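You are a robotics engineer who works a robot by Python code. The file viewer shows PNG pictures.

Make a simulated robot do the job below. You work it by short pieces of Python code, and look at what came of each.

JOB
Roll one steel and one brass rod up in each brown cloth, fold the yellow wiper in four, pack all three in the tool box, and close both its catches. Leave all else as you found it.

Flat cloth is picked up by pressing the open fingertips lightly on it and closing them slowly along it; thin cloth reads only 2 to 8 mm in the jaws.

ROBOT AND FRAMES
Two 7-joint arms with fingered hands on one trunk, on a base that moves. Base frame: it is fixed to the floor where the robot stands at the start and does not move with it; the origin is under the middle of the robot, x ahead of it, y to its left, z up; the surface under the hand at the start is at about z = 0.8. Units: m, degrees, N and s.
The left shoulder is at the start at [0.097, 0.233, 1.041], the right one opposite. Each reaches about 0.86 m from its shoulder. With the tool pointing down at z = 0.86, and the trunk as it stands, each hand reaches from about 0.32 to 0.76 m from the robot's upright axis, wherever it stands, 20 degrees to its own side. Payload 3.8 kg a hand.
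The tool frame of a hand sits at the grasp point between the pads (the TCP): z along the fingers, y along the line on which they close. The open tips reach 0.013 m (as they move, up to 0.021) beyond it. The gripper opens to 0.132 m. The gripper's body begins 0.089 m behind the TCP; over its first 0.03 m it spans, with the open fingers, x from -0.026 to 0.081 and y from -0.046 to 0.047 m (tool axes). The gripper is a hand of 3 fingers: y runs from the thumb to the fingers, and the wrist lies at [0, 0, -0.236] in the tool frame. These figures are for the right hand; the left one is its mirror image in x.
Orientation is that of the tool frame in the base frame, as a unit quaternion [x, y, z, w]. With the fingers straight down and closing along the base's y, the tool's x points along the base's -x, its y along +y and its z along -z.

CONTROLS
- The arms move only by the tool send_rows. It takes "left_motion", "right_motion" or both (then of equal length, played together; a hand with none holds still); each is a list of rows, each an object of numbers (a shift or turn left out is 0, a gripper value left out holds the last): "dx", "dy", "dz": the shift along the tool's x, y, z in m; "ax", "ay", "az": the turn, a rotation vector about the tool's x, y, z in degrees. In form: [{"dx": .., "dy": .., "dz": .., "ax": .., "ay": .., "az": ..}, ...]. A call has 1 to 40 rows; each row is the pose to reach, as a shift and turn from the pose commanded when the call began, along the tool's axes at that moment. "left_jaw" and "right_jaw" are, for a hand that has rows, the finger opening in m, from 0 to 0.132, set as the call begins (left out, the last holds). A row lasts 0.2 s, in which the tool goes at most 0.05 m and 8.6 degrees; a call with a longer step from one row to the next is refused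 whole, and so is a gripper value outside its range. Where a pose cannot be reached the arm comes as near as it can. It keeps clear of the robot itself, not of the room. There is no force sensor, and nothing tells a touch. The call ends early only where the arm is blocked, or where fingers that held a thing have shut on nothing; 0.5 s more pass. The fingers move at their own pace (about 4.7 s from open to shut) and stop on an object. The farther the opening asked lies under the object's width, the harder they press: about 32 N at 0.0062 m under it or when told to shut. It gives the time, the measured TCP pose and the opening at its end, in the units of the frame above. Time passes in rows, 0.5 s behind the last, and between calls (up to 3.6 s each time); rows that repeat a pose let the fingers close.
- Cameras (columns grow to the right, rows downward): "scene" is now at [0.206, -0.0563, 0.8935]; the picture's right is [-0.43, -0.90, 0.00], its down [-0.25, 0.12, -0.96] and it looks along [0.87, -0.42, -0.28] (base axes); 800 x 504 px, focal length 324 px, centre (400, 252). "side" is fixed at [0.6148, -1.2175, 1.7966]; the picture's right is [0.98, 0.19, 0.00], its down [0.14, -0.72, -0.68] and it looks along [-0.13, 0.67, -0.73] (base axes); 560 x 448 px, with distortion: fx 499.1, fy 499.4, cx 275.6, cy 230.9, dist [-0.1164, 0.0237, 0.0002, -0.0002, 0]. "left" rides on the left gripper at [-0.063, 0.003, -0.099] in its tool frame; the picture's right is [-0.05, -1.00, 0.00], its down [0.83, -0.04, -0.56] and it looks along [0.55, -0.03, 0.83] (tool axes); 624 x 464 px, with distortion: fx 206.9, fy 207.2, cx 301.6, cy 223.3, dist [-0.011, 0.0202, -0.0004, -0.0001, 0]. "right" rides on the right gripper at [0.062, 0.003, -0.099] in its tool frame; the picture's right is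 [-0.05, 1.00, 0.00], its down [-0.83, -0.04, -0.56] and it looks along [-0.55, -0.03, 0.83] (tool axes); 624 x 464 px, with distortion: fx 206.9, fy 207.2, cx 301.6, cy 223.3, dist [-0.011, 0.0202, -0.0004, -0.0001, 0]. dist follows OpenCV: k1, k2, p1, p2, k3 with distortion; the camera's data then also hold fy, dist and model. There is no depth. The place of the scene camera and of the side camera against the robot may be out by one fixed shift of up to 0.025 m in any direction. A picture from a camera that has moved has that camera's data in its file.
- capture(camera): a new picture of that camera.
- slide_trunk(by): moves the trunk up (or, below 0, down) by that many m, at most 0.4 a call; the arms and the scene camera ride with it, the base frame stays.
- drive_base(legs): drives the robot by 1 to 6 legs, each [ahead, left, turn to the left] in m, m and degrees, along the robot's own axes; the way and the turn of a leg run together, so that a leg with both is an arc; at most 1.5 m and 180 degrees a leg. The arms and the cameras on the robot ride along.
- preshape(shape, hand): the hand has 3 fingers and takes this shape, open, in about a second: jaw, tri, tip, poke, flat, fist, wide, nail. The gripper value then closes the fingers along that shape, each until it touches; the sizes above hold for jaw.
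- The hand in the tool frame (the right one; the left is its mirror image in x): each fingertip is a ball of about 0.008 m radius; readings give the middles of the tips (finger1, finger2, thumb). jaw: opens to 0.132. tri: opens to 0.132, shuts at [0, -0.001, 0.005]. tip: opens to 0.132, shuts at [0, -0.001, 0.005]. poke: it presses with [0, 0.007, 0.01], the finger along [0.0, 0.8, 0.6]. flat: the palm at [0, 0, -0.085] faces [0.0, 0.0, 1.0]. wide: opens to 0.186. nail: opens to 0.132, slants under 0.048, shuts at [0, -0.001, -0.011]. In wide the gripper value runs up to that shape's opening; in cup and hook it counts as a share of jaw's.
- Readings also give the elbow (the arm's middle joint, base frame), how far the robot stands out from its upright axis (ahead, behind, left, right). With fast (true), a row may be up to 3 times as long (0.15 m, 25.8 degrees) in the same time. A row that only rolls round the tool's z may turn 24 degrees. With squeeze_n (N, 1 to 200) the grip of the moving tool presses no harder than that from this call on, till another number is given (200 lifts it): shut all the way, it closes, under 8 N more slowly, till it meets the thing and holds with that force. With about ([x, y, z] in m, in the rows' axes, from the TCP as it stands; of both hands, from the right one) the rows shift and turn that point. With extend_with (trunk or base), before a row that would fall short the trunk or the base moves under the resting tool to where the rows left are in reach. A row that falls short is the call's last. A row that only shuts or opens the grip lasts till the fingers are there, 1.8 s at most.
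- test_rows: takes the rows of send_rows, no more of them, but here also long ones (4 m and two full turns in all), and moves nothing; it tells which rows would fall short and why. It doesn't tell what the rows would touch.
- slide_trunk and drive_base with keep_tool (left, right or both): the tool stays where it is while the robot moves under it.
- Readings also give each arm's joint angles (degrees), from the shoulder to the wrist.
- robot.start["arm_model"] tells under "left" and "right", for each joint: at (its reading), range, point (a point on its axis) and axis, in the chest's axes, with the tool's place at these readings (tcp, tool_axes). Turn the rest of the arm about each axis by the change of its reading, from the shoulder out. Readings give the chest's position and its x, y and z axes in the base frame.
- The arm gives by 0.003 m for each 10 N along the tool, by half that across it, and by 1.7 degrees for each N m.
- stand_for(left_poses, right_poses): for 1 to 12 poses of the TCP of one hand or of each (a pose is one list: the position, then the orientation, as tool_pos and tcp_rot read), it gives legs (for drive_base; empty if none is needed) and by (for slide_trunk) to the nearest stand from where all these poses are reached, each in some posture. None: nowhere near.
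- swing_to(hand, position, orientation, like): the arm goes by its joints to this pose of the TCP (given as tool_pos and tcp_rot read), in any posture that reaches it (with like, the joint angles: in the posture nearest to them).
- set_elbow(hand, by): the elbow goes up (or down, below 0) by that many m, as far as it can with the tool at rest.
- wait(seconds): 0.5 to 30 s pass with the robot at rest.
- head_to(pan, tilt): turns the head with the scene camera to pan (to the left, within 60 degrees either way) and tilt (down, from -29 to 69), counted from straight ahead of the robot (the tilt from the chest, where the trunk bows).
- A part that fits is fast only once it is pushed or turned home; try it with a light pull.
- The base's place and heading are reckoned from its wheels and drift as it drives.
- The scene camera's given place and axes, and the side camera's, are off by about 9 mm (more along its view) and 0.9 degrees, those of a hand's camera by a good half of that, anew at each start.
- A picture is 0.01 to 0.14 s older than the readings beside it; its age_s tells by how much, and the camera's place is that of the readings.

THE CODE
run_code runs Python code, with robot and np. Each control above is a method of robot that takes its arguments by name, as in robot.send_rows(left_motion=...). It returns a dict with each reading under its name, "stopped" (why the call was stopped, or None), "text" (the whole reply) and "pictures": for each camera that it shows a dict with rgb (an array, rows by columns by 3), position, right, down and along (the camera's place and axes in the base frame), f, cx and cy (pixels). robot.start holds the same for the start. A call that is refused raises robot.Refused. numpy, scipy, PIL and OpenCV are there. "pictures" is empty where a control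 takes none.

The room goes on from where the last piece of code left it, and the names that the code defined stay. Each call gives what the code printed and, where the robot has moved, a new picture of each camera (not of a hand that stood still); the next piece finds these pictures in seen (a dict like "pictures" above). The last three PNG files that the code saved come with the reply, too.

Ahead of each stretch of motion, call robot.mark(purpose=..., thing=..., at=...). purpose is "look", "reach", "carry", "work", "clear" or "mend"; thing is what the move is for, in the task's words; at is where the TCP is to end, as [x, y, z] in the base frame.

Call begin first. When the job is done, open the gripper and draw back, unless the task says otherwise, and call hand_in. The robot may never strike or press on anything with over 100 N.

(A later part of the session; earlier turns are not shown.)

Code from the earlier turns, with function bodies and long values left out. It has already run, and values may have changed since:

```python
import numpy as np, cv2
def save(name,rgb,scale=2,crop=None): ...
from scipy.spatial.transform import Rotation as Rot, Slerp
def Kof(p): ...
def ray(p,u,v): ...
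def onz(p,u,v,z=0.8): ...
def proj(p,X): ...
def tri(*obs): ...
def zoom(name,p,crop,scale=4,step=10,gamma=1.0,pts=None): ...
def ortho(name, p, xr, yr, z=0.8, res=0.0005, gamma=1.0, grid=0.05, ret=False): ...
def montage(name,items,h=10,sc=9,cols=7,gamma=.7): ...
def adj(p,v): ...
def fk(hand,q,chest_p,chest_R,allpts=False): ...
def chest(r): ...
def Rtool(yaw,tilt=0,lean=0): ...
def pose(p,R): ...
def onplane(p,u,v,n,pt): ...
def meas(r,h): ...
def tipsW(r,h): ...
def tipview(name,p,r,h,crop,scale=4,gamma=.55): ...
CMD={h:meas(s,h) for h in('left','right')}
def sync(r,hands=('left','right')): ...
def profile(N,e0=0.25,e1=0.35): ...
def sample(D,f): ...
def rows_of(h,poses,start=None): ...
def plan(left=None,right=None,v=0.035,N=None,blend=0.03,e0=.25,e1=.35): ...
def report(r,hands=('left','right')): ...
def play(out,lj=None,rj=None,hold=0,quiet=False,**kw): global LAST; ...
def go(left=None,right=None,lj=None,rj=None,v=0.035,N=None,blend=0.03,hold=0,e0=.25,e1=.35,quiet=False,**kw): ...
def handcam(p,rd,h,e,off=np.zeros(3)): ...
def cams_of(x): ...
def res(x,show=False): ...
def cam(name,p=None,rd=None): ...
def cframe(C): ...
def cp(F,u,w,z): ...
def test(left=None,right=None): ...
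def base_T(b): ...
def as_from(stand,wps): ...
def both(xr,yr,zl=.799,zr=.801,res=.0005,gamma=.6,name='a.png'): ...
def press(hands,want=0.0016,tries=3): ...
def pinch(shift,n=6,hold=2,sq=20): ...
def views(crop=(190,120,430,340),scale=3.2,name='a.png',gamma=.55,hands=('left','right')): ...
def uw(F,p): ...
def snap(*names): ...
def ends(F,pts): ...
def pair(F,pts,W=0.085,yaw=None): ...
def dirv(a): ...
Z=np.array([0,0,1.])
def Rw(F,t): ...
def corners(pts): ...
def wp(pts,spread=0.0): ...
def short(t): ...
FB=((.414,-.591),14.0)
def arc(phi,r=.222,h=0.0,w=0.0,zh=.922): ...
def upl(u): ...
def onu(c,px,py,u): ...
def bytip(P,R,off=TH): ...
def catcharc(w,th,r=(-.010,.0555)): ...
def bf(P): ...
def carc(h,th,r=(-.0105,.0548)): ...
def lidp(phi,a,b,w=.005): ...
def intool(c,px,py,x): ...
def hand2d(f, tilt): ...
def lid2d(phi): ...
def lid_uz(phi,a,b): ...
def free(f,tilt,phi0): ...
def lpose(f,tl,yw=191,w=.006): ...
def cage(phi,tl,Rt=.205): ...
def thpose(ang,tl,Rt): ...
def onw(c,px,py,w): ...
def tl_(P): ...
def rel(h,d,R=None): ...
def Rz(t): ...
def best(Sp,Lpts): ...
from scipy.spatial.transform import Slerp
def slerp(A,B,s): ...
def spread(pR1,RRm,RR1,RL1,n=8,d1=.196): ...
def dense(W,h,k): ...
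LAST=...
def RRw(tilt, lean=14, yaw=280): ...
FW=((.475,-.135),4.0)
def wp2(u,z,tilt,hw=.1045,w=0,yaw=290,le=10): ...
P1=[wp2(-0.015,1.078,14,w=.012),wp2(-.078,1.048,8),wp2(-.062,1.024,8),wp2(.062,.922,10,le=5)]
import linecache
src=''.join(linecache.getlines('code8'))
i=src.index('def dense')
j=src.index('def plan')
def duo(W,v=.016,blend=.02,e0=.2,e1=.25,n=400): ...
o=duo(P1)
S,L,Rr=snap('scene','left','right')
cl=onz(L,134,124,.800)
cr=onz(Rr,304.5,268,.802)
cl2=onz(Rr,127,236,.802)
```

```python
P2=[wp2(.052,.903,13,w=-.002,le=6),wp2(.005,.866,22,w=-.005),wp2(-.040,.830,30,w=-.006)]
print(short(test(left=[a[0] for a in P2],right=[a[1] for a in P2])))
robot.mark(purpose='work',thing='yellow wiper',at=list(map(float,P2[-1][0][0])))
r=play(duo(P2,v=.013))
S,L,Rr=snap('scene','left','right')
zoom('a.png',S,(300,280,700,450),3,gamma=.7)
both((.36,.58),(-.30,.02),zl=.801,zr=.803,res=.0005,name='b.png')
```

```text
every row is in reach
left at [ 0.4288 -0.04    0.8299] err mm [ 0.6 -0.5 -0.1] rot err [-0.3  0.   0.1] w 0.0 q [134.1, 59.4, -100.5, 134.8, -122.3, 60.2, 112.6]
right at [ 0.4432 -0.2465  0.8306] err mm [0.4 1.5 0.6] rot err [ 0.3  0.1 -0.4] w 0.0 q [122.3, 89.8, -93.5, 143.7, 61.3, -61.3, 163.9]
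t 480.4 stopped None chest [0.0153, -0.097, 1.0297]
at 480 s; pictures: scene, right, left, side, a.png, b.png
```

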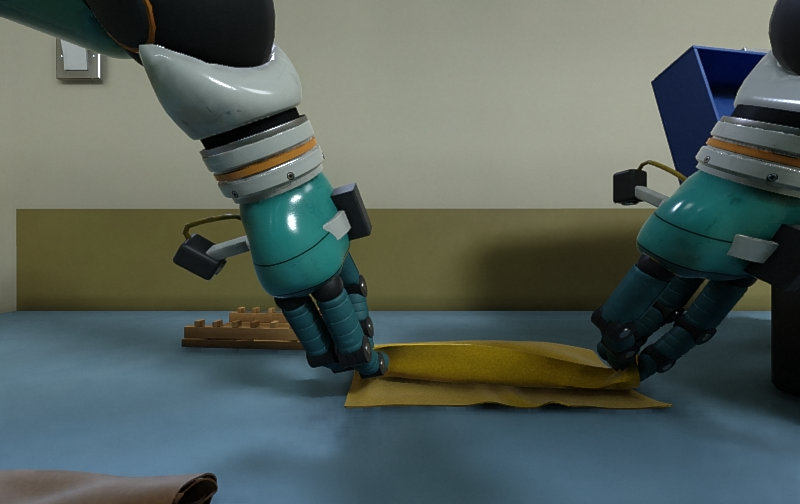

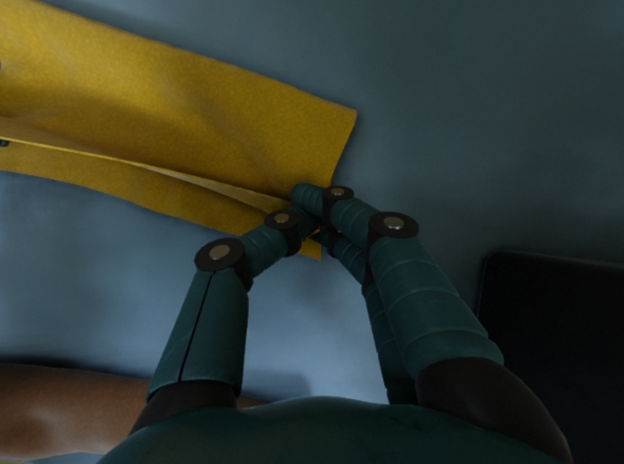

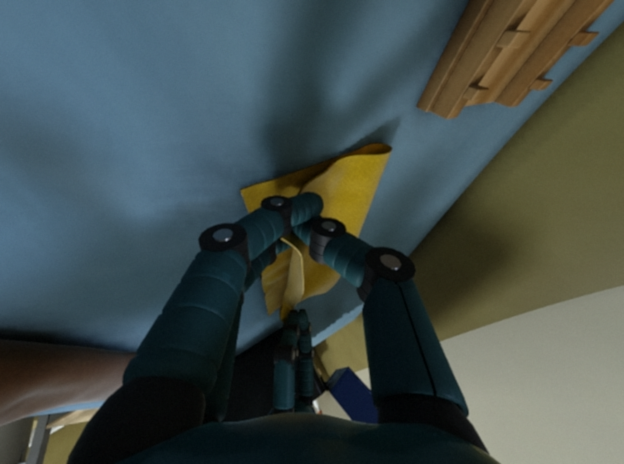

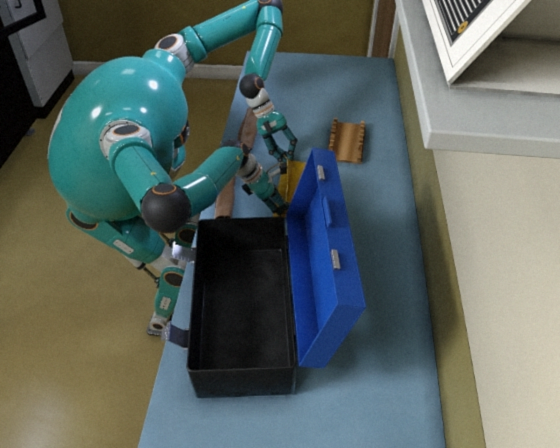

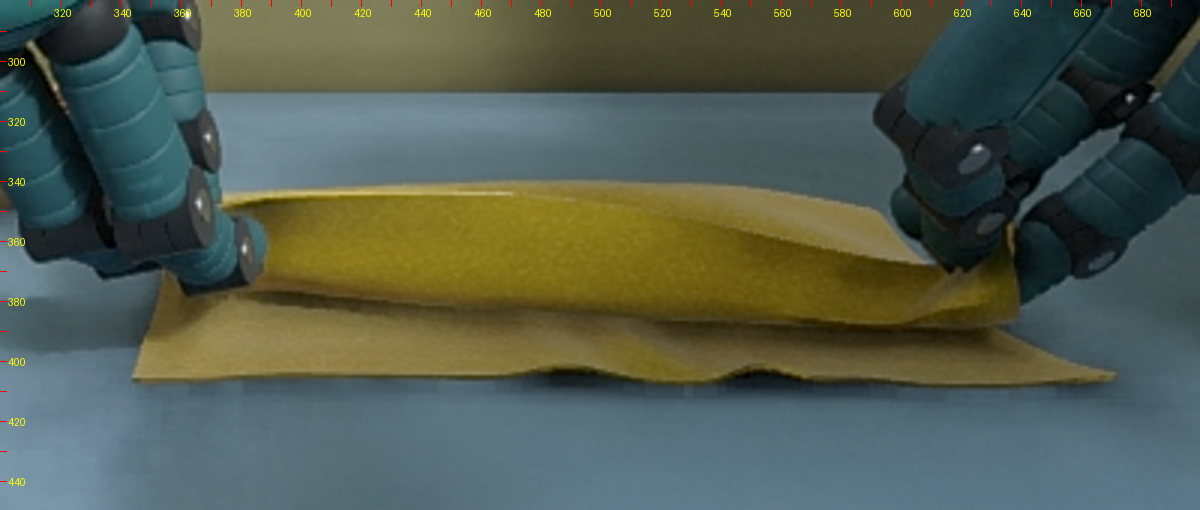

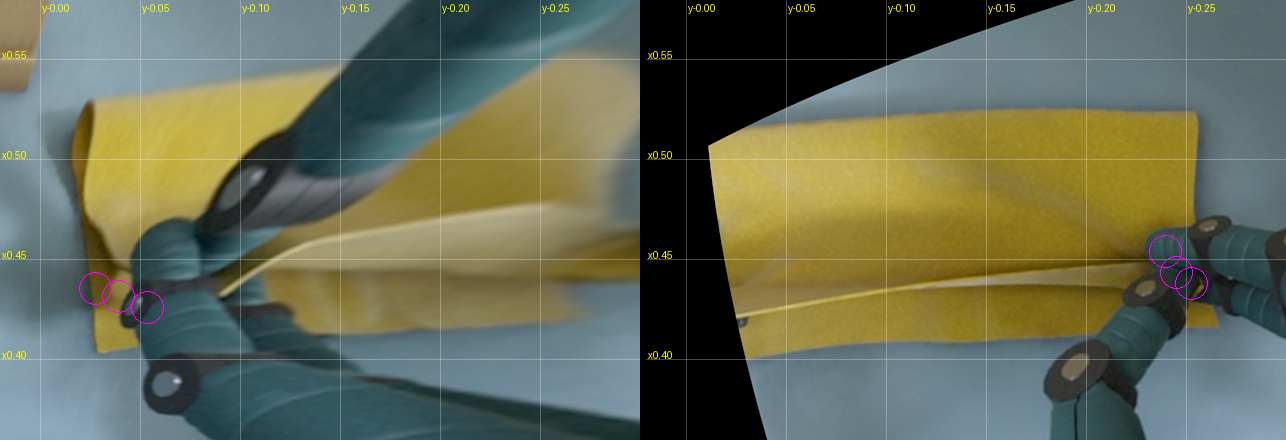

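```python
Pa=[wp2(-.047,.826,27,w=-.007)]
Pb=[wp2(-.062,.829,22,w=-.007),wp2(-.082,.842,14,w=-.007),wp2(-.08,.90,6,w=-.007,hw=.11)]
print(short(test(left=[a[0] for a in Pa+Pb],right=[a[1] for a in Pa+Pb])))
robot.mark(purpose='work',thing='yellow wiper',at=list(map(float,Pa[-1][0][0])))
r=play(duo(Pa,v=.006),quiet=True)
robot.mark(purpose='clear',thing='yellow wiper',at=list(map(float,Pb[-1][0][0])))
o=duo(Pb,v=.014,e0=.4)
o={h:[CMD[h]]*4+o[h] for h in o}
r=play(o,lj=.022,rj=.022)
S,L,Rr=snap('scene','left','right')
zoom('a.png',S,(300,280,700,450),3,gamma=.7)
both((.36,.58),(-.30,.02),zl=.801,zr=.803,res=.0005,name='b.png')
```

```text
every row is in reach
left at [ 0.388  -0.038   0.9003] err mm [-0.  -0.2  0.3] rot err [-0.1  0.1 -0.1] w 0.0225 q [140.5, 64.5, -91.6, 123.4, -73.7, 62.2, 85.0]
right at [ 0.4034 -0.2573  0.9002] err mm [ 0.  -0.   0.2] rot err [-0.1  0.1  0.1] w 0.0219 q [134.4, 90.5, -88.4, 130.2, 107.9, -74.2, 141.3]
t 485.4 stopped None chest [0.0155, -0.097, 1.031]
at 485 s; pictures: scene, right, left, side, a.png, b.png
```

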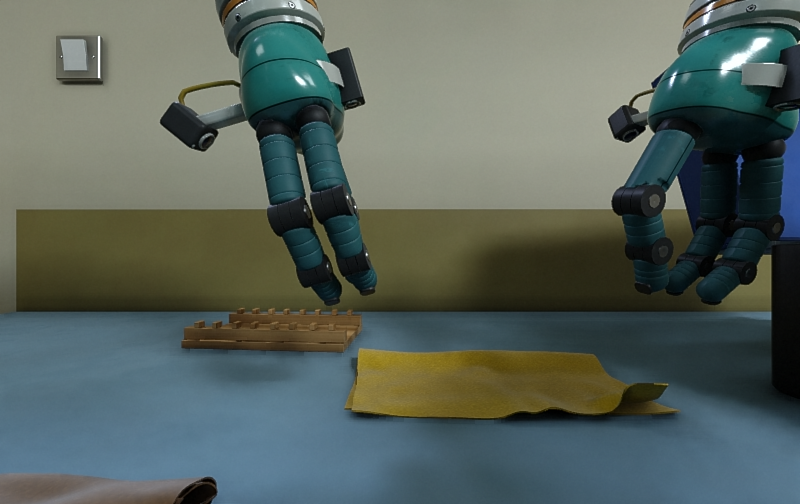

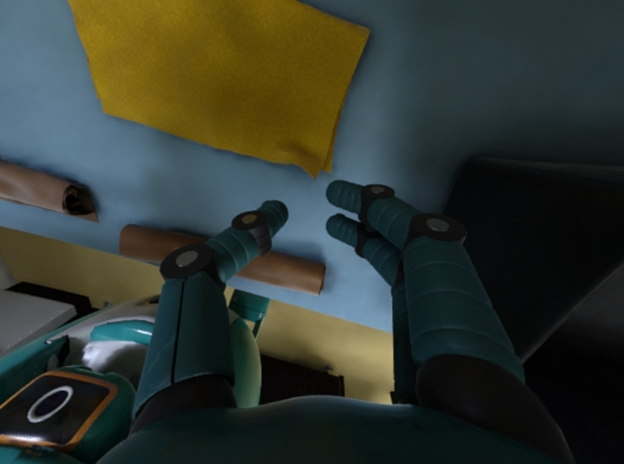

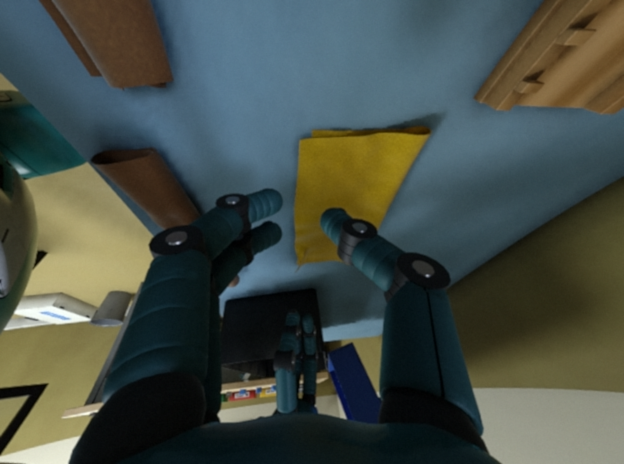

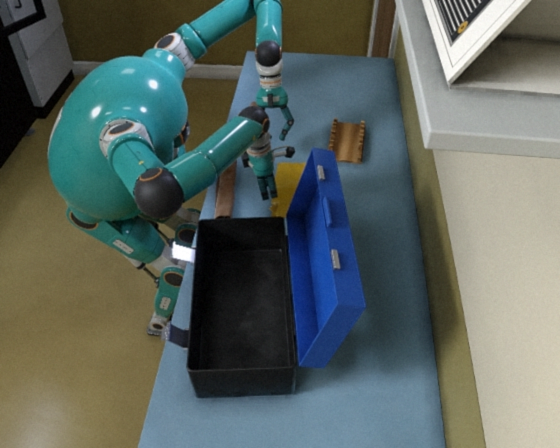

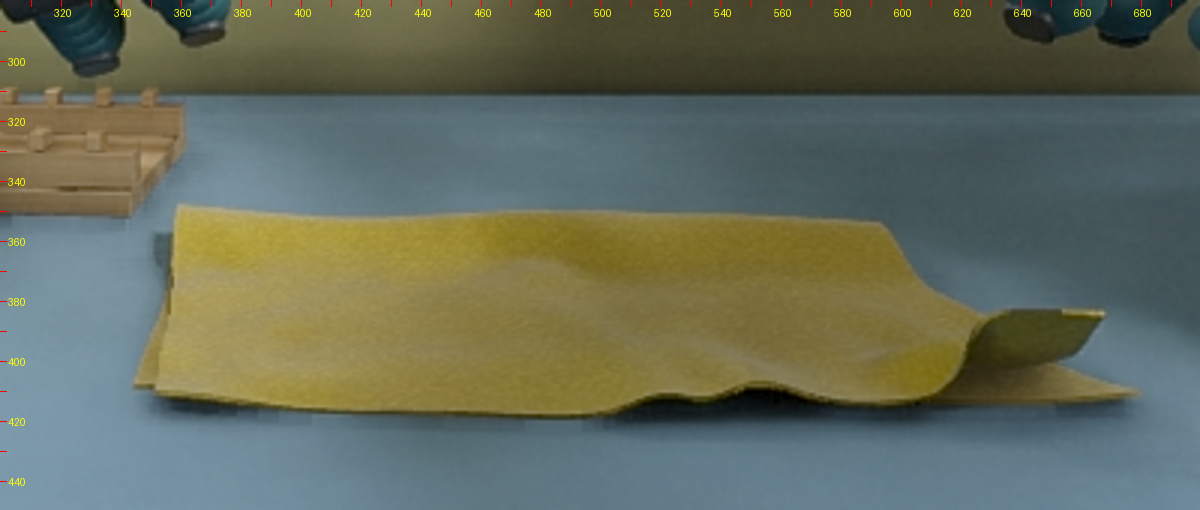

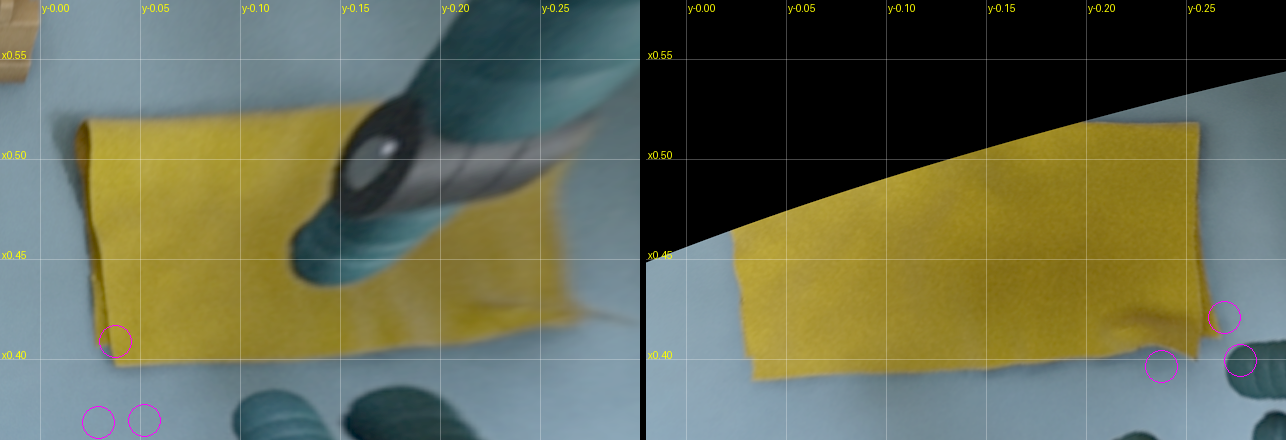

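```python
for q in((345,408),(352,410),(679,410),(358.5,349),(593,354)):
    print(q,np.round(onz(S,q[0]+5,q[1]+7,.80 if q[1]>400 else .812),4))
print('R cam',[np.round(onz(Rr,*q,z),4) for q,z in(((370,29),.812),((333,172),.802),((316,179),.815),((104,112),.804))])
print('L cam',[np.round(onz(L,*q,z),4) for q,z in(((300,139),.802),((312,131),.800),((430,133),.812),((431,128),.806))])
PM=np.array([.478,-.141,.83]);RM=Rtool(92.5,-1.2,0)
pre=[(np.array([.45,-.20,.90]),Rtool(10,0,0)),(PM+.04*Z,RM),(PM-.015*Z,RM),(PM+.13*Z,RM)]
def inbox(u,L_,yaw=104): return [(cp(FB,u,w,z),Rtool(yaw,t,0)) for w,z,t in L_]
A_=[(np.array([.44,-.25,1.08]),Rtool(98,5,0))]+inbox(.01,[(.2,1.08,10),(-.12,1.05,20),(-.12,.97,22),(-.09,.90,32),(.005,.85,48)])
B_=[(np.array([.44,-.25,1.08]),Rtool(98,0,0))]+inbox(.01,[(.2,1.08,-5),(.12,1.05,-10),(.12,.97,-22),(.09,.90,-32),(-.005,.85,-48)])
print('A',short(test(right=pre+A_)));print('B',short(test(right=pre+B_)))
```

```text
(345, 408) [ 0.3966 -0.0294  0.8   ]
(352, 410) [ 0.3942 -0.0351  0.8   ]
(679, 410) [ 0.4124 -0.2681  0.8   ]
(358.5, 349) [ 0.4903 -0.0211  0.812 ]
(593, 354) [ 0.4931 -0.2501  0.812 ]
R cam [array([ 0.5163, -0.2561,  0.812 ]), array([ 0.4126, -0.2698,  0.802 ]), array([ 0.4036, -0.2563,  0.815 ]), array([ 0.3907, -0.0353,  0.804 ])]
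L cam [array([ 0.3975, -0.0366,  0.802 ]), array([ 0.4077, -0.0295,  0.8   ]), array([ 0.511 , -0.0182,  0.812 ]), array([ 0.5141, -0.0164,  0.806 ])]
A right hand would fall short: row 6, 7, 8 (row 6: joint 1, 6 at its end (1 is at the shoulder); short by 0.008 m and 0.0 degrees; another posture of the arm reaches the last pose; with extend_with the robot looks for a place from which the rows are in reach)
B every row is in reach
at 485 s; pictures: scene, side
```

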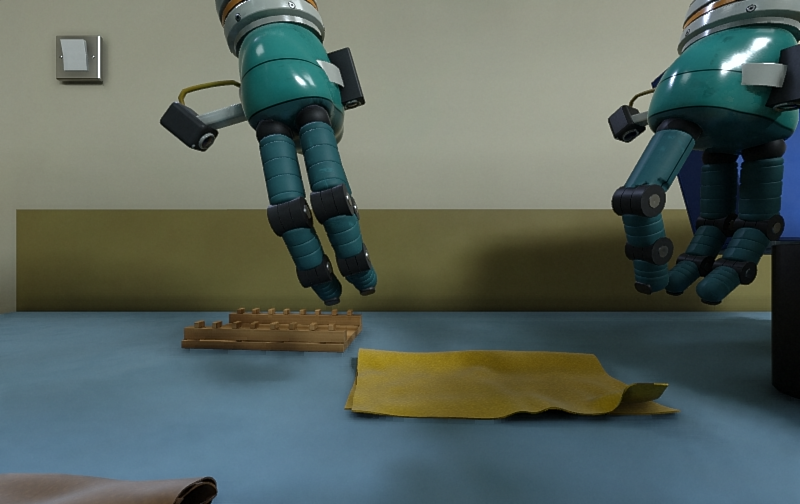

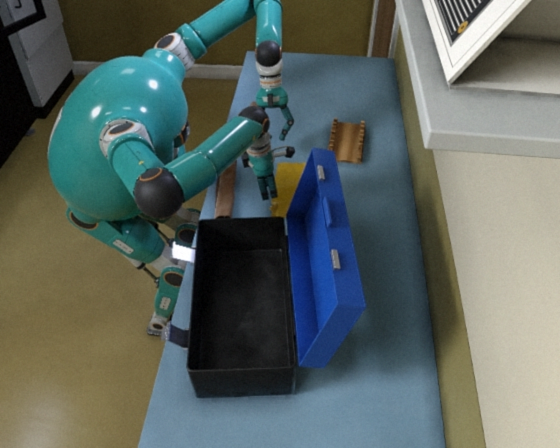

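```python
RM=Rtool(94,-1.4);PM=np.array([.472,-.1385,.8165])
W=[((np.array([.37,.04,.94]),Rtool(184,4,8)),(np.array([.435,-.225,.895]),Rtool(0,0,0))),
   ((np.array([.355,.09,.96]),Rtool(184,2,4)),(PM+[-.003,-.012,.045],Rtool(85,-1.4))),
   ((np.array([.35,.10,.965]),Rtool(184,0,0)),(PM+[0,0,.016],RM))]
print(short(test(left=[w[0] for w in W],right=[w[1] for w in W])))
robot.mark(purpose='reach',thing='yellow wiper',at=list(map(float,PM)))
r=play(duo(W,v=.03,blend=.02),lj=.058,rj=.05)
Rr,L,S=snap('right','left','scene')
ortho('a.png',Rr,(.38,.56),(-.29,0.0),z=.805,res=.0003,gamma=.7,grid=.025)
print(tipsW(LAST,'right'))
```

```text
every row is in reach
left at [0.3495 0.0996 0.9654] err mm [-0.5 -0.4  0.4] rot err [-0.1  0.1  0.1] w 0.0567 q [148.8, 79.4, -91.1, 123.2, -59.8, 88.7, 72.4]
right at [ 0.472  -0.1381  0.8328] err mm [0.  0.4 0.3] rot err [-0.   0.1 -0.1] w 0.0496 q [123.2, 55.9, -83.1, 102.9, 99.8, -82.7, -15.8]
t 491.0 stopped None chest [0.0153, -0.097, 1.0314]
[[ 0.4579 -0.1056  0.829 ]
 [ 0.4814 -0.104   0.8292]
 [ 0.474  -0.1728  0.8286]]
at 491 s; pictures: scene, right, left, side, a.png
```

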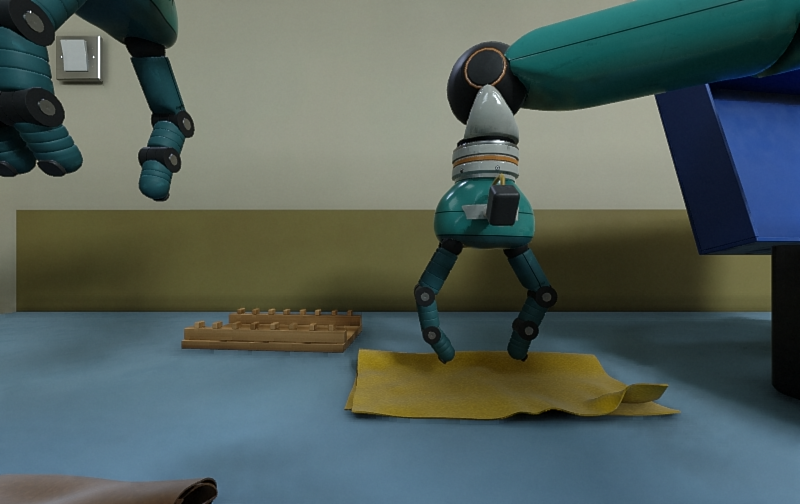

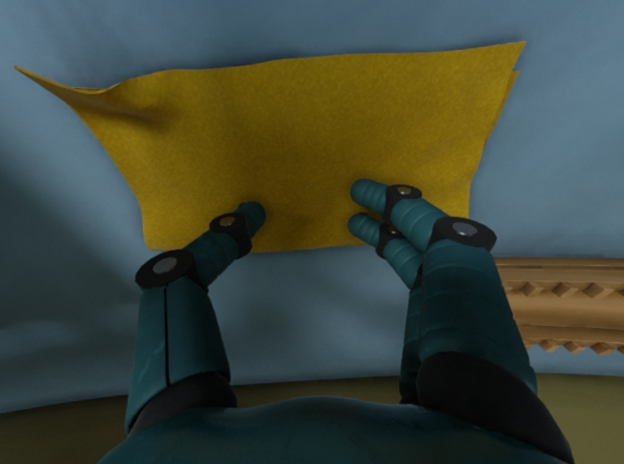

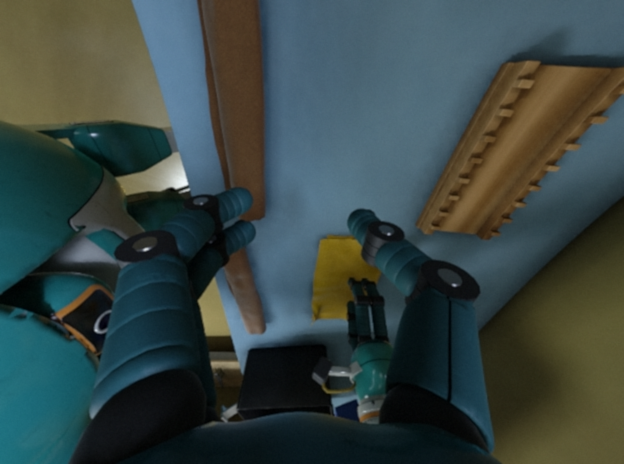

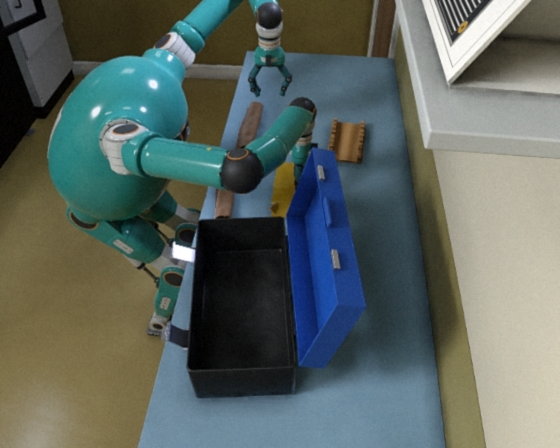

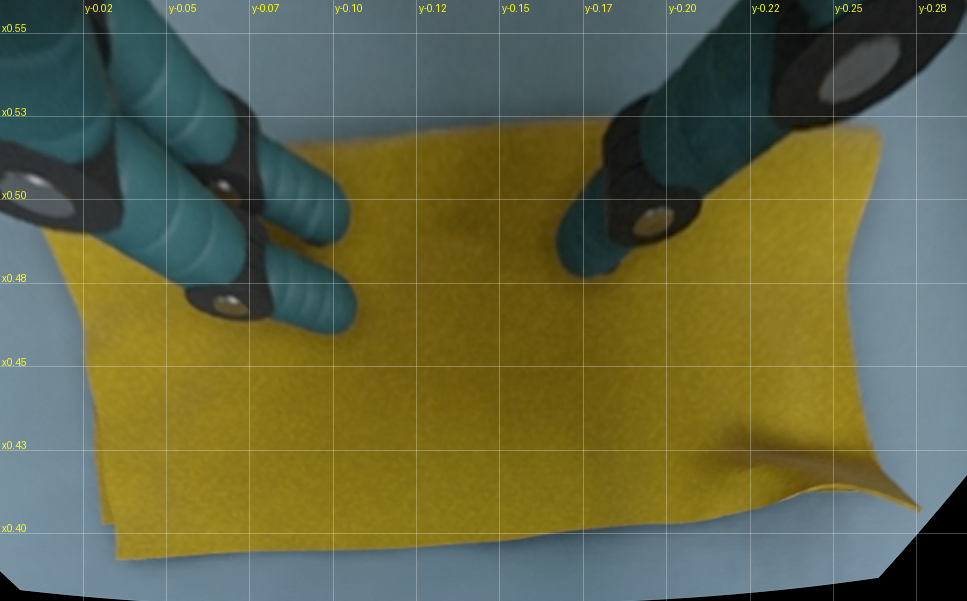

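```python
PM=np.array([.474,-.1355,.8155])
robot.mark(purpose='work',thing='yellow wiper',at=list(map(float,PM)))
go(right=[(PM+[0,0,.008],RM),(PM,RM)],v=.008)
press(['right'],want=.0016)
print(tipsW(LAST,'right'))
r=pinch({'right':(0,0,0)},n=9,hold=2,sq=20);print(r['right_fingertips'])
Rr,L,S=snap('right','left','scene')
zoom('a.png',S,(330,280,700,440),3.2,gamma=.7)
zoom('b.png',Rr,(120,40,500,300),3,gamma=.6)
```

```text
right at [ 0.4745 -0.1355  0.8163] err mm [ 0.5 -0.   0.8] rot err [-0.   0.1 -0.2] w 0.0496 q [121.7, 54.9, -83.7, 102.2, 98.2, -81.5, -15.8]
t 492.0 stopped None chest [0.0152, -0.097, 1.0314]
right at [ 0.4745 -0.1354  0.8161] err mm [0.5 0.1 2.6] rot err [-0.1 -0.1 -0.2] w 0.0499 q [121.6, 54.8, -83.7, 102.3, 98.1, -81.5, -15.7]
t 492.4 stopped None chest [0.0152, -0.097, 1.0315]
right at [ 0.4744 -0.1354  0.8161] err mm [0.4 0.1 1.6] rot err [-0.1 -0.1 -0.2] w 0.0499 q [121.7, 54.8, -83.7, 102.2, 98.1, -81.6, -15.7]
t 492.9 stopped None chest [0.0152, -0.097, 1.0314]
[[ 0.4603 -0.1029  0.8122]
 [ 0.4839 -0.1013  0.8124]
 [ 0.4763 -0.1701  0.8119]]
right at [ 0.4745 -0.1346  0.8168] err mm [0.5 0.9 2.3] rot err [ 0.1  0.1 -0.1] w 0.0 q [121.7, 54.9, -83.6, 102.3, 98.1, -81.5, -15.7]
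t 497.7 stopped None chest [0.0152, -0.0969, 1.0314]
[[0.012, 0.0065, 0.0059], [-0.0114, 0.006, 0.0065], [-0.0007, -0.0083, 0.0047]]
at 498 s; pictures: scene, right, side, a.png, b.png
```

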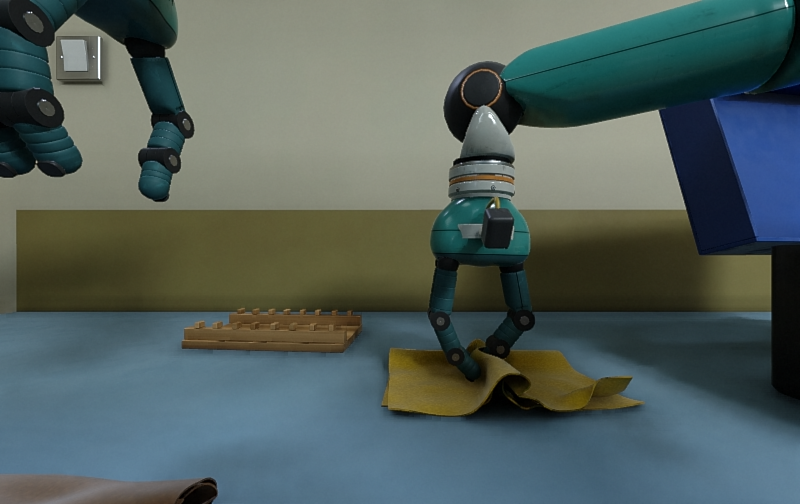

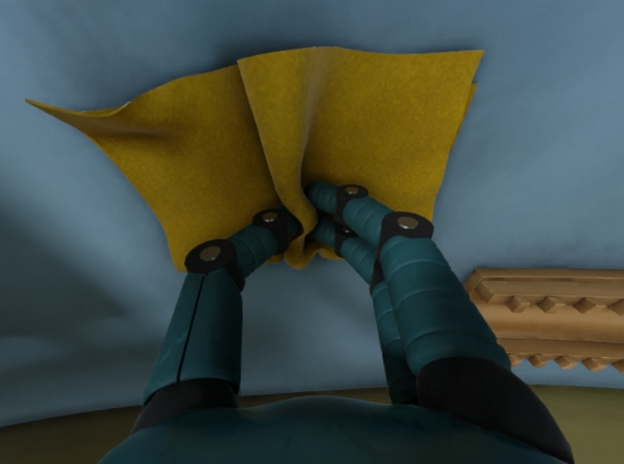

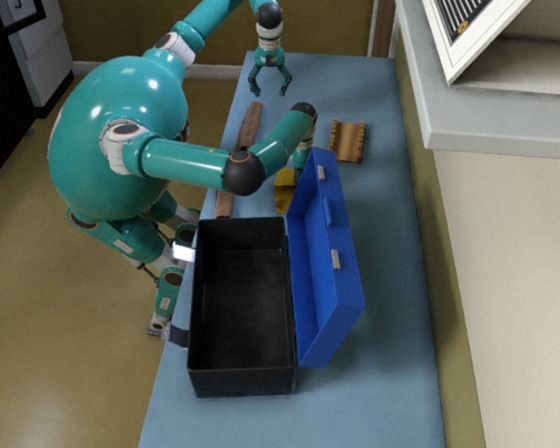

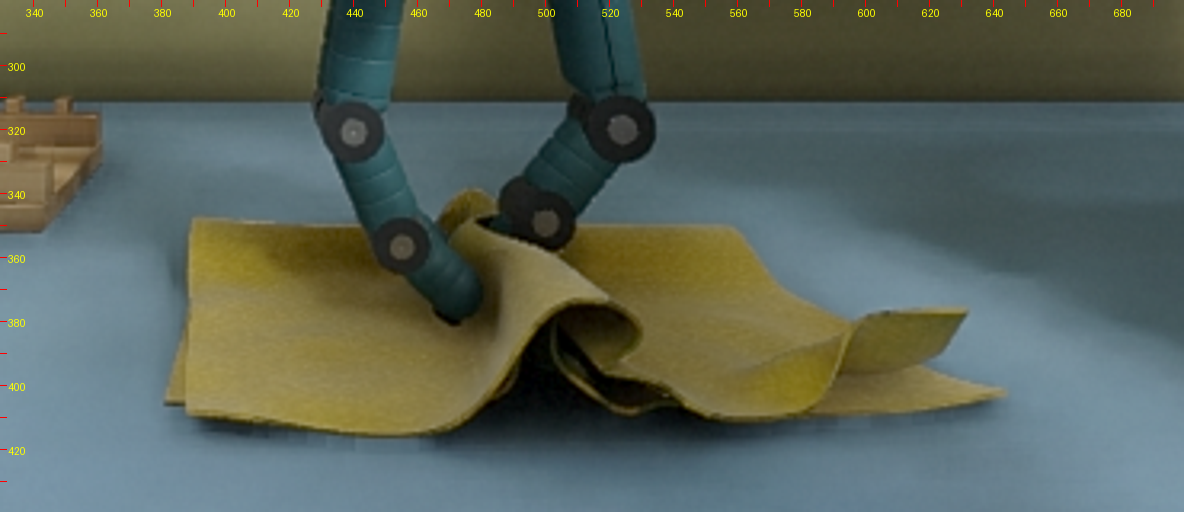

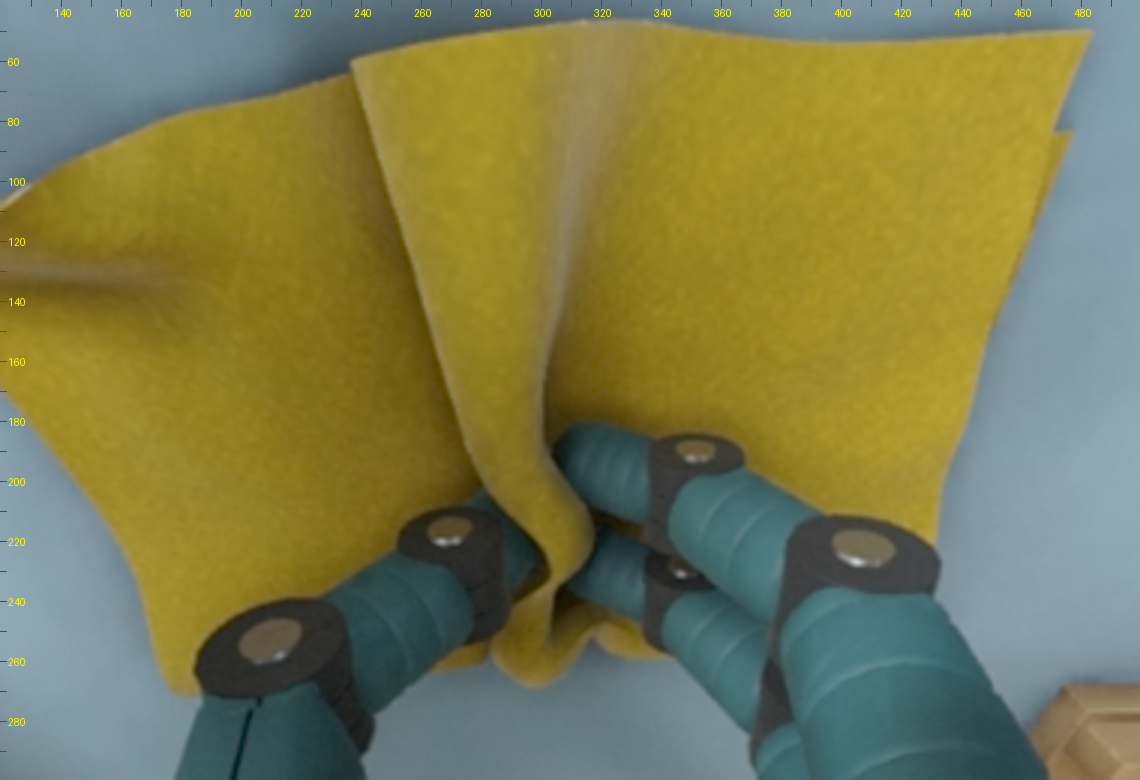

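```python
robot.mark(purpose='work',thing='yellow wiper',at=[.468,-.14,.96])
go(right=[((.474,-.1355,.85),RM),((.472,-.1355,.905),Rtool(94)),((.466,-.14,.96),Rtool(95))],v=.014)
Rr,L,S=snap('right','left','scene')
zoom('a.png',S,(400,170,580,350),5.5,gamma=.7)
zoom('b.png',Rr,(200,40,420,280),4,gamma=.6)
zoom('c.png',L,(300,200,440,360),6,gamma=.7)
```

```text
right at [ 0.4664 -0.1397  0.9607] err mm [0.4 0.3 0.7] rot err [-0.2 -0.2 -0.2] w 0.0 q [135.8, 56.8, -78.1, 97.2, 110.8, -96.0, -18.6]
t 501.1 stopped None chest [0.0155, -0.0969, 1.0296]
at 502 s; pictures: scene, right, side, a.png, b.png, c.png
```

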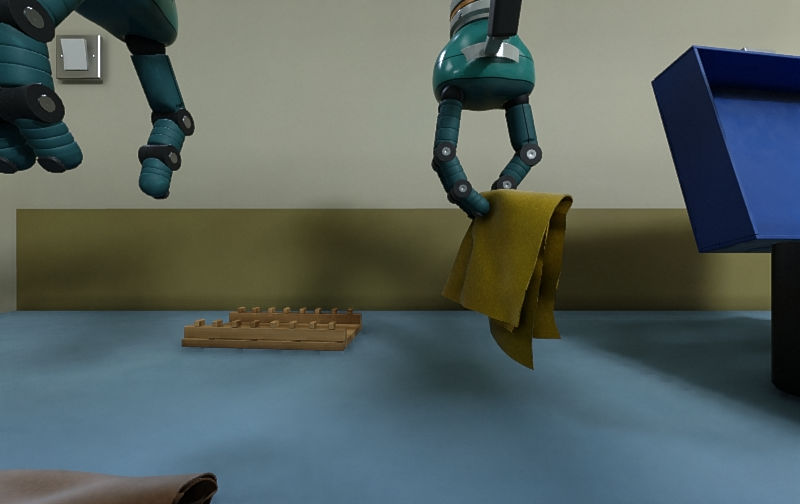

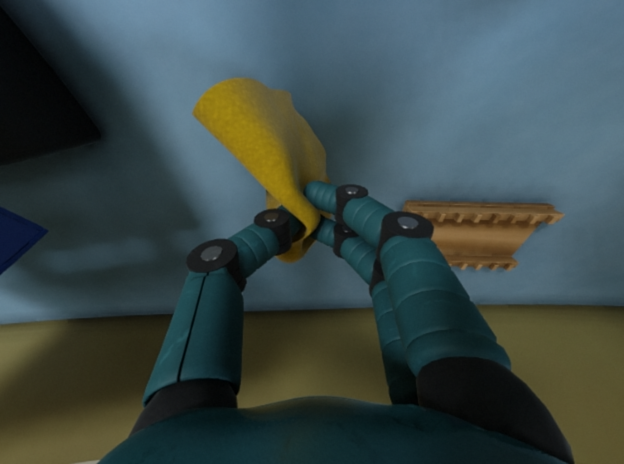

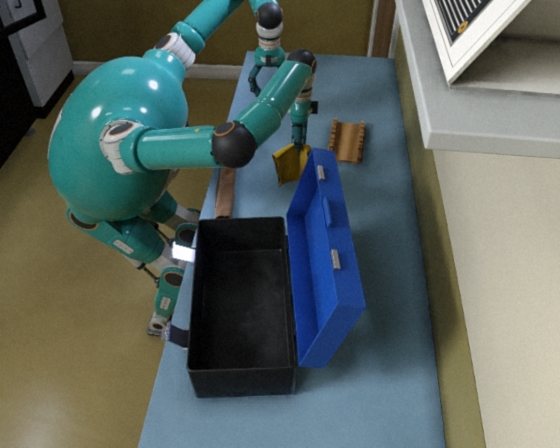

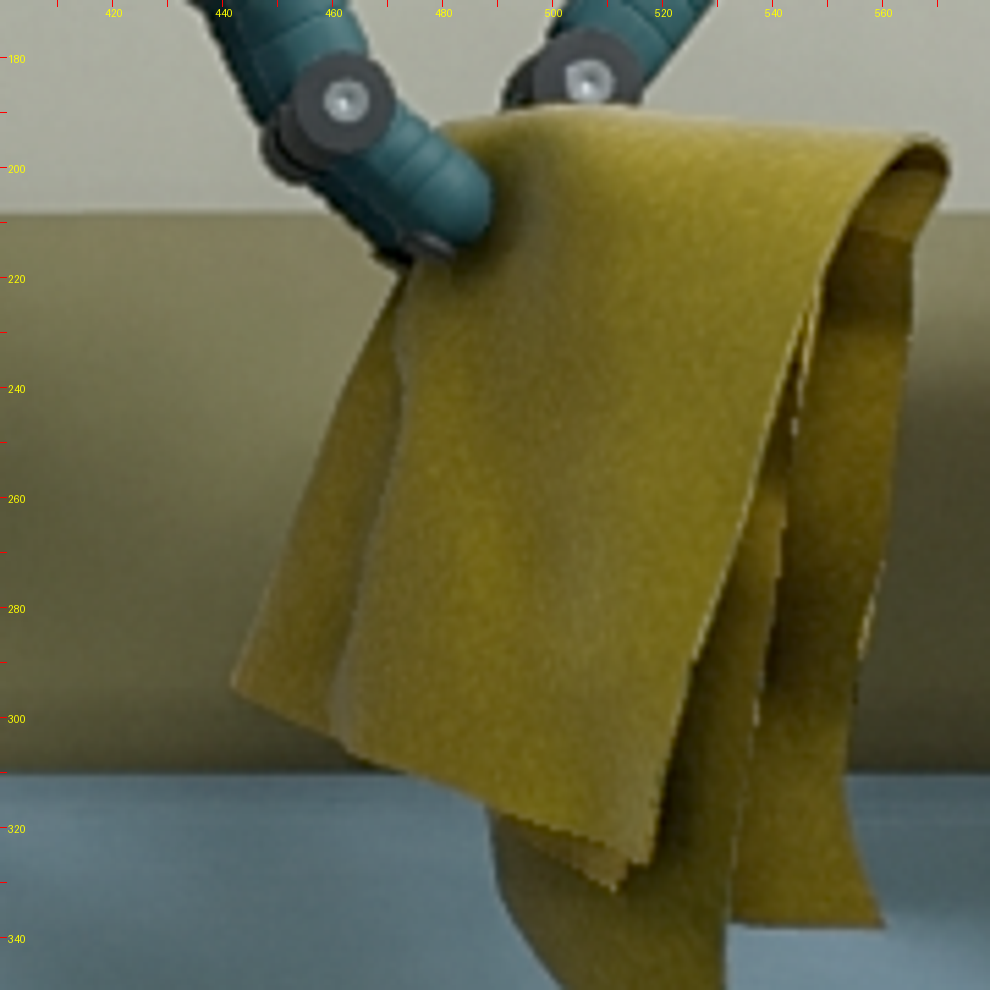

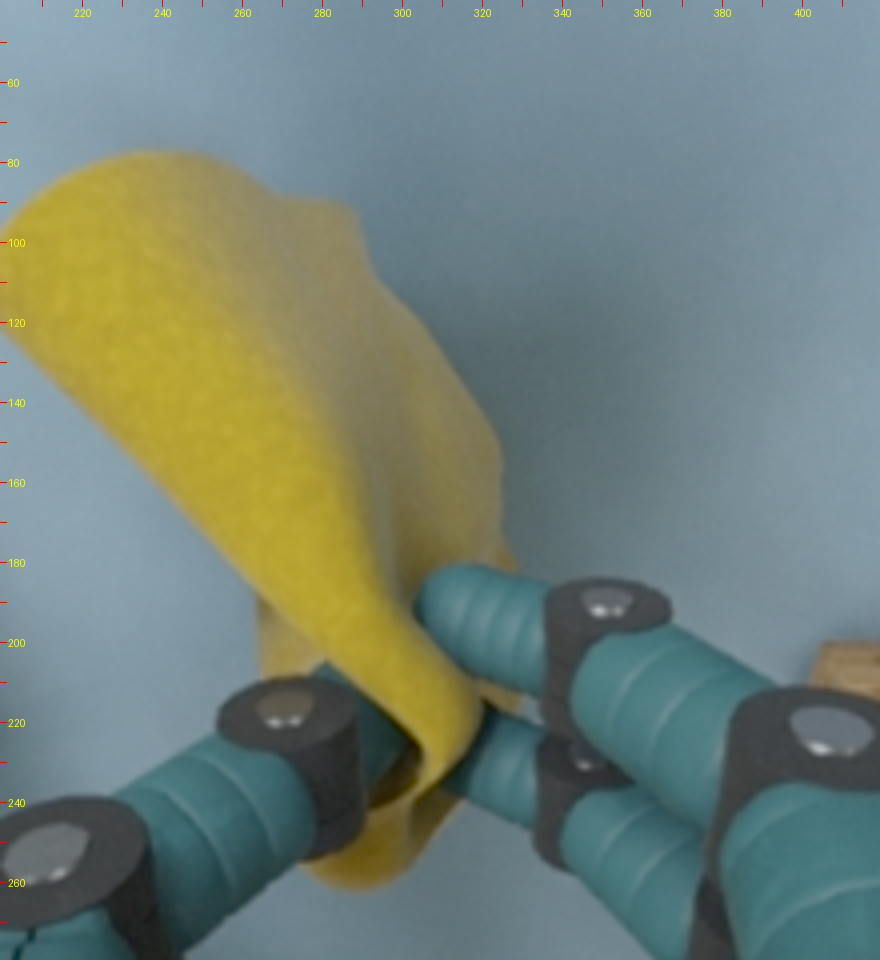

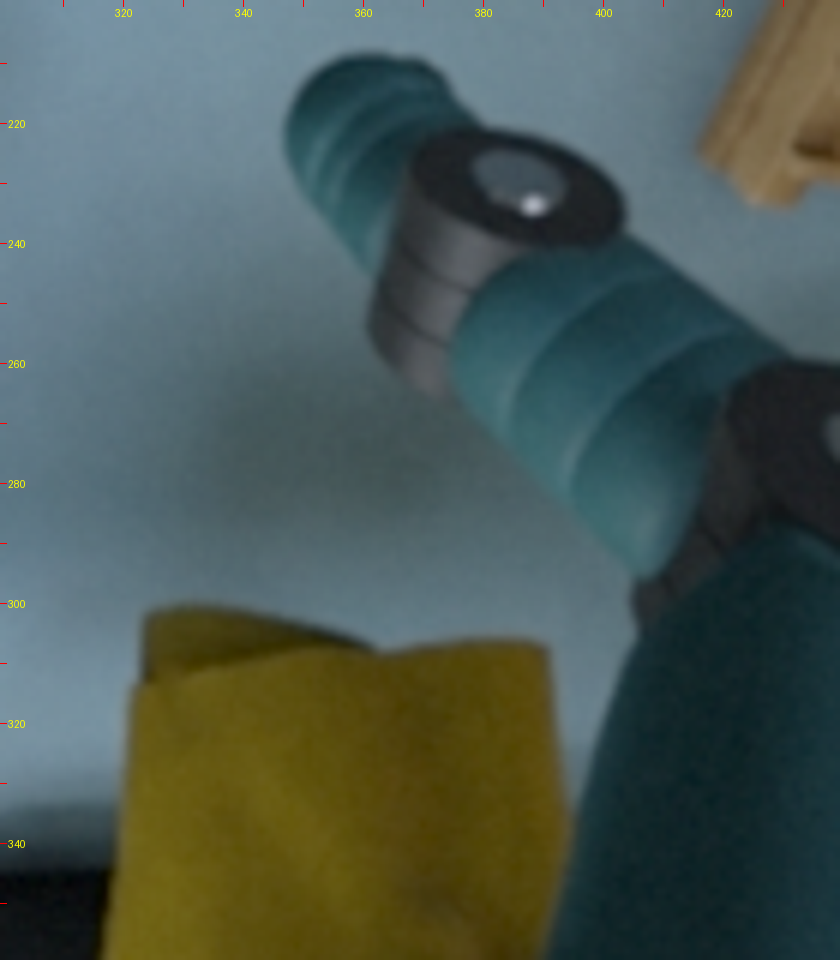

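```python
SD,=snap('side')
zoom('a.png',S,(420,180,600,380),5,gamma=.6)
zoom('b.png',L,(300,290,420,440),6,gamma=.5)
zoom('c.png',SD,(260,125,325,195),14,gamma=.7)
for nm,s,q in(('outerL',(517,326),(321.5,313.5)),('innerL',(511.5,331),(321.5,313.5)),('innerR',(533,369),(323.5,302)),('outerR',(560,338),(323.5,302)),('foldL',(442,294),(391,307))):
    print(nm,tri((S,s[0]+5,s[1]+7),(L,*q)))
```

```text
outerL (array([ 0.4178, -0.1573,  0.8556]), [0.0008, 0.0008])
innerL (array([ 0.4172, -0.1544,  0.8542]), [0.0035, 0.0035])
innerR (array([ 0.4274, -0.1727,  0.8202]), [0.0015, 0.0015])
outerR (array([ 0.4278, -0.1839,  0.8319]), [0.0146, 0.0146])
foldL (array([ 0.522 , -0.1088,  0.8647]), [0.0029, 0.0029])
at 502 s; pictures: a.png, b.png, c.png
```

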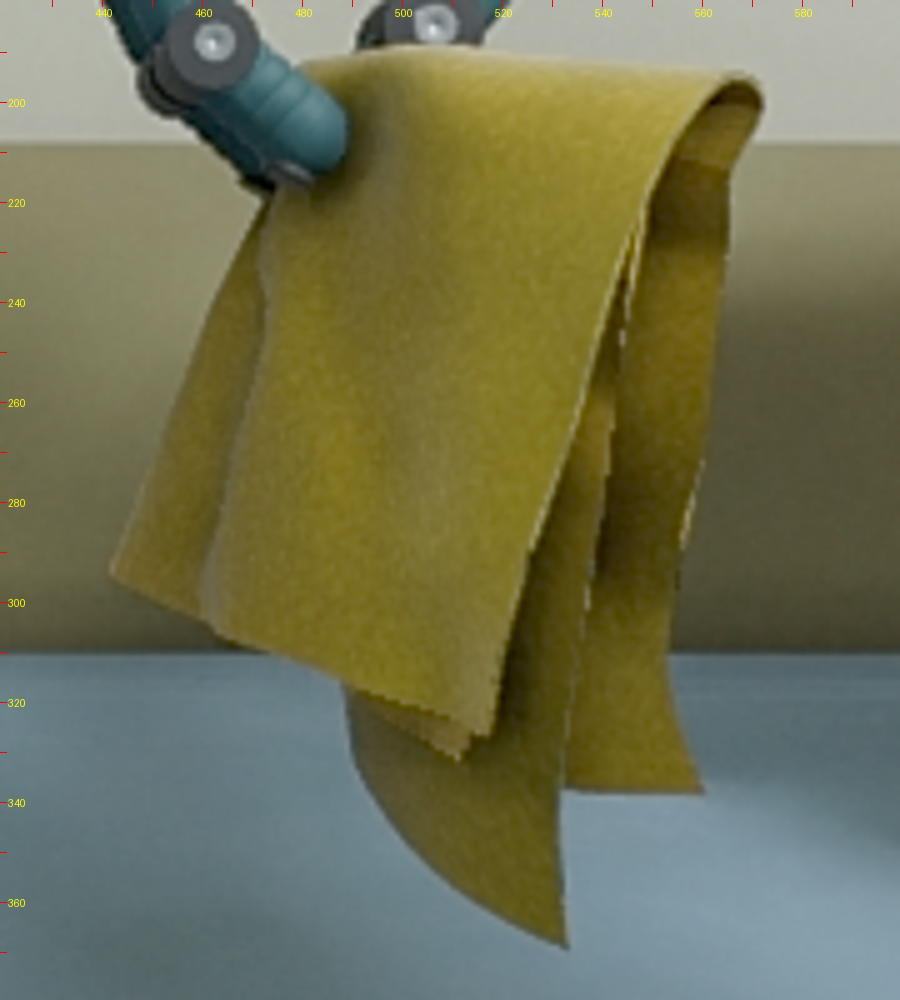

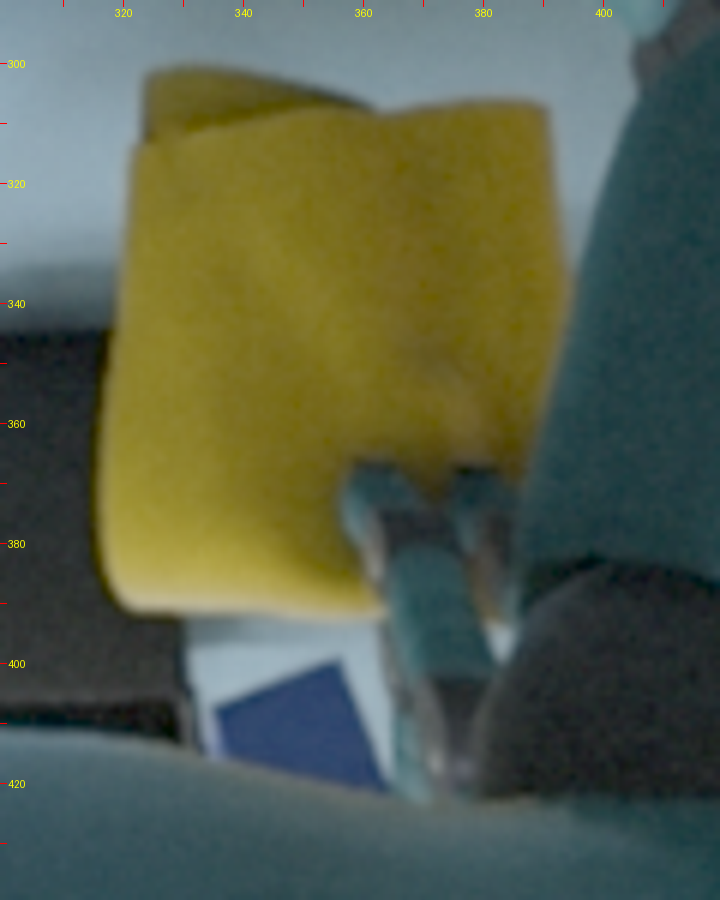

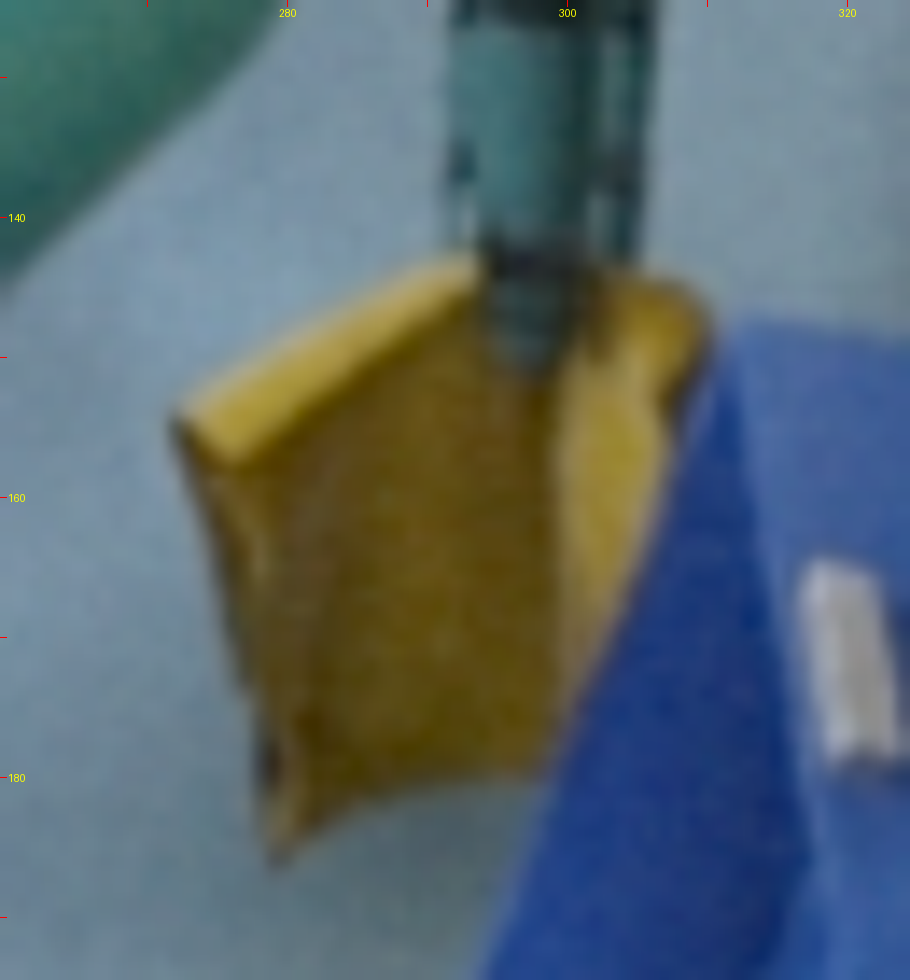

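```python
def ib(u,w,z,t,yaw=97): return (cp(FB,u,w,z),Rtool(yaw,t,0))
C1=[(np.array([.445,-.19,1.05]),Rtool(95,0)),(np.array([.41,-.29,1.088]),Rtool(95,-3)),ib(.015,.19,1.088,-6),ib(.02,.13,1.06,-12),ib(.02,.128,.975,-20)]
C2=[ib(.02,.122,.945,-24),ib(.02,.095,.915,-31),ib(.02,.048,.878,-40),ib(.02,-.005,.853,-48)]
print(short(test(right=C1+C2)))
robot.mark(purpose='carry',thing='yellow wiper',at=list(map(float,C2[-1][0])))
r=go(right=C1,v=.026,blend=.04,e1=.4)
print(r['right_elbow'])
Rr,SD=snap('right','side')
zoom('a.png',SD,(180,190,320,340),7,gamma=.6)
ortho('b.png',Rr,(.25,.55),(-.75,-.35),z=.805,res=.0005,gamma=.5)
```

```text
every row is in reach
right at [ 0.4022 -0.4616  0.9747] err mm [-0.2  0.4 -0.3] rot err [ 0.1  0.1 -0. ] w 0.0 q [129.5, 115.5, -82.8, 104.8, 127.1, -96.1, -70.0]
t 507.4 stopped None chest [0.0153, -0.0969, 1.0306]
[0.137, -0.6331, 1.1232]
at 508 s; pictures: scene, right, side, a.png, b.png
```

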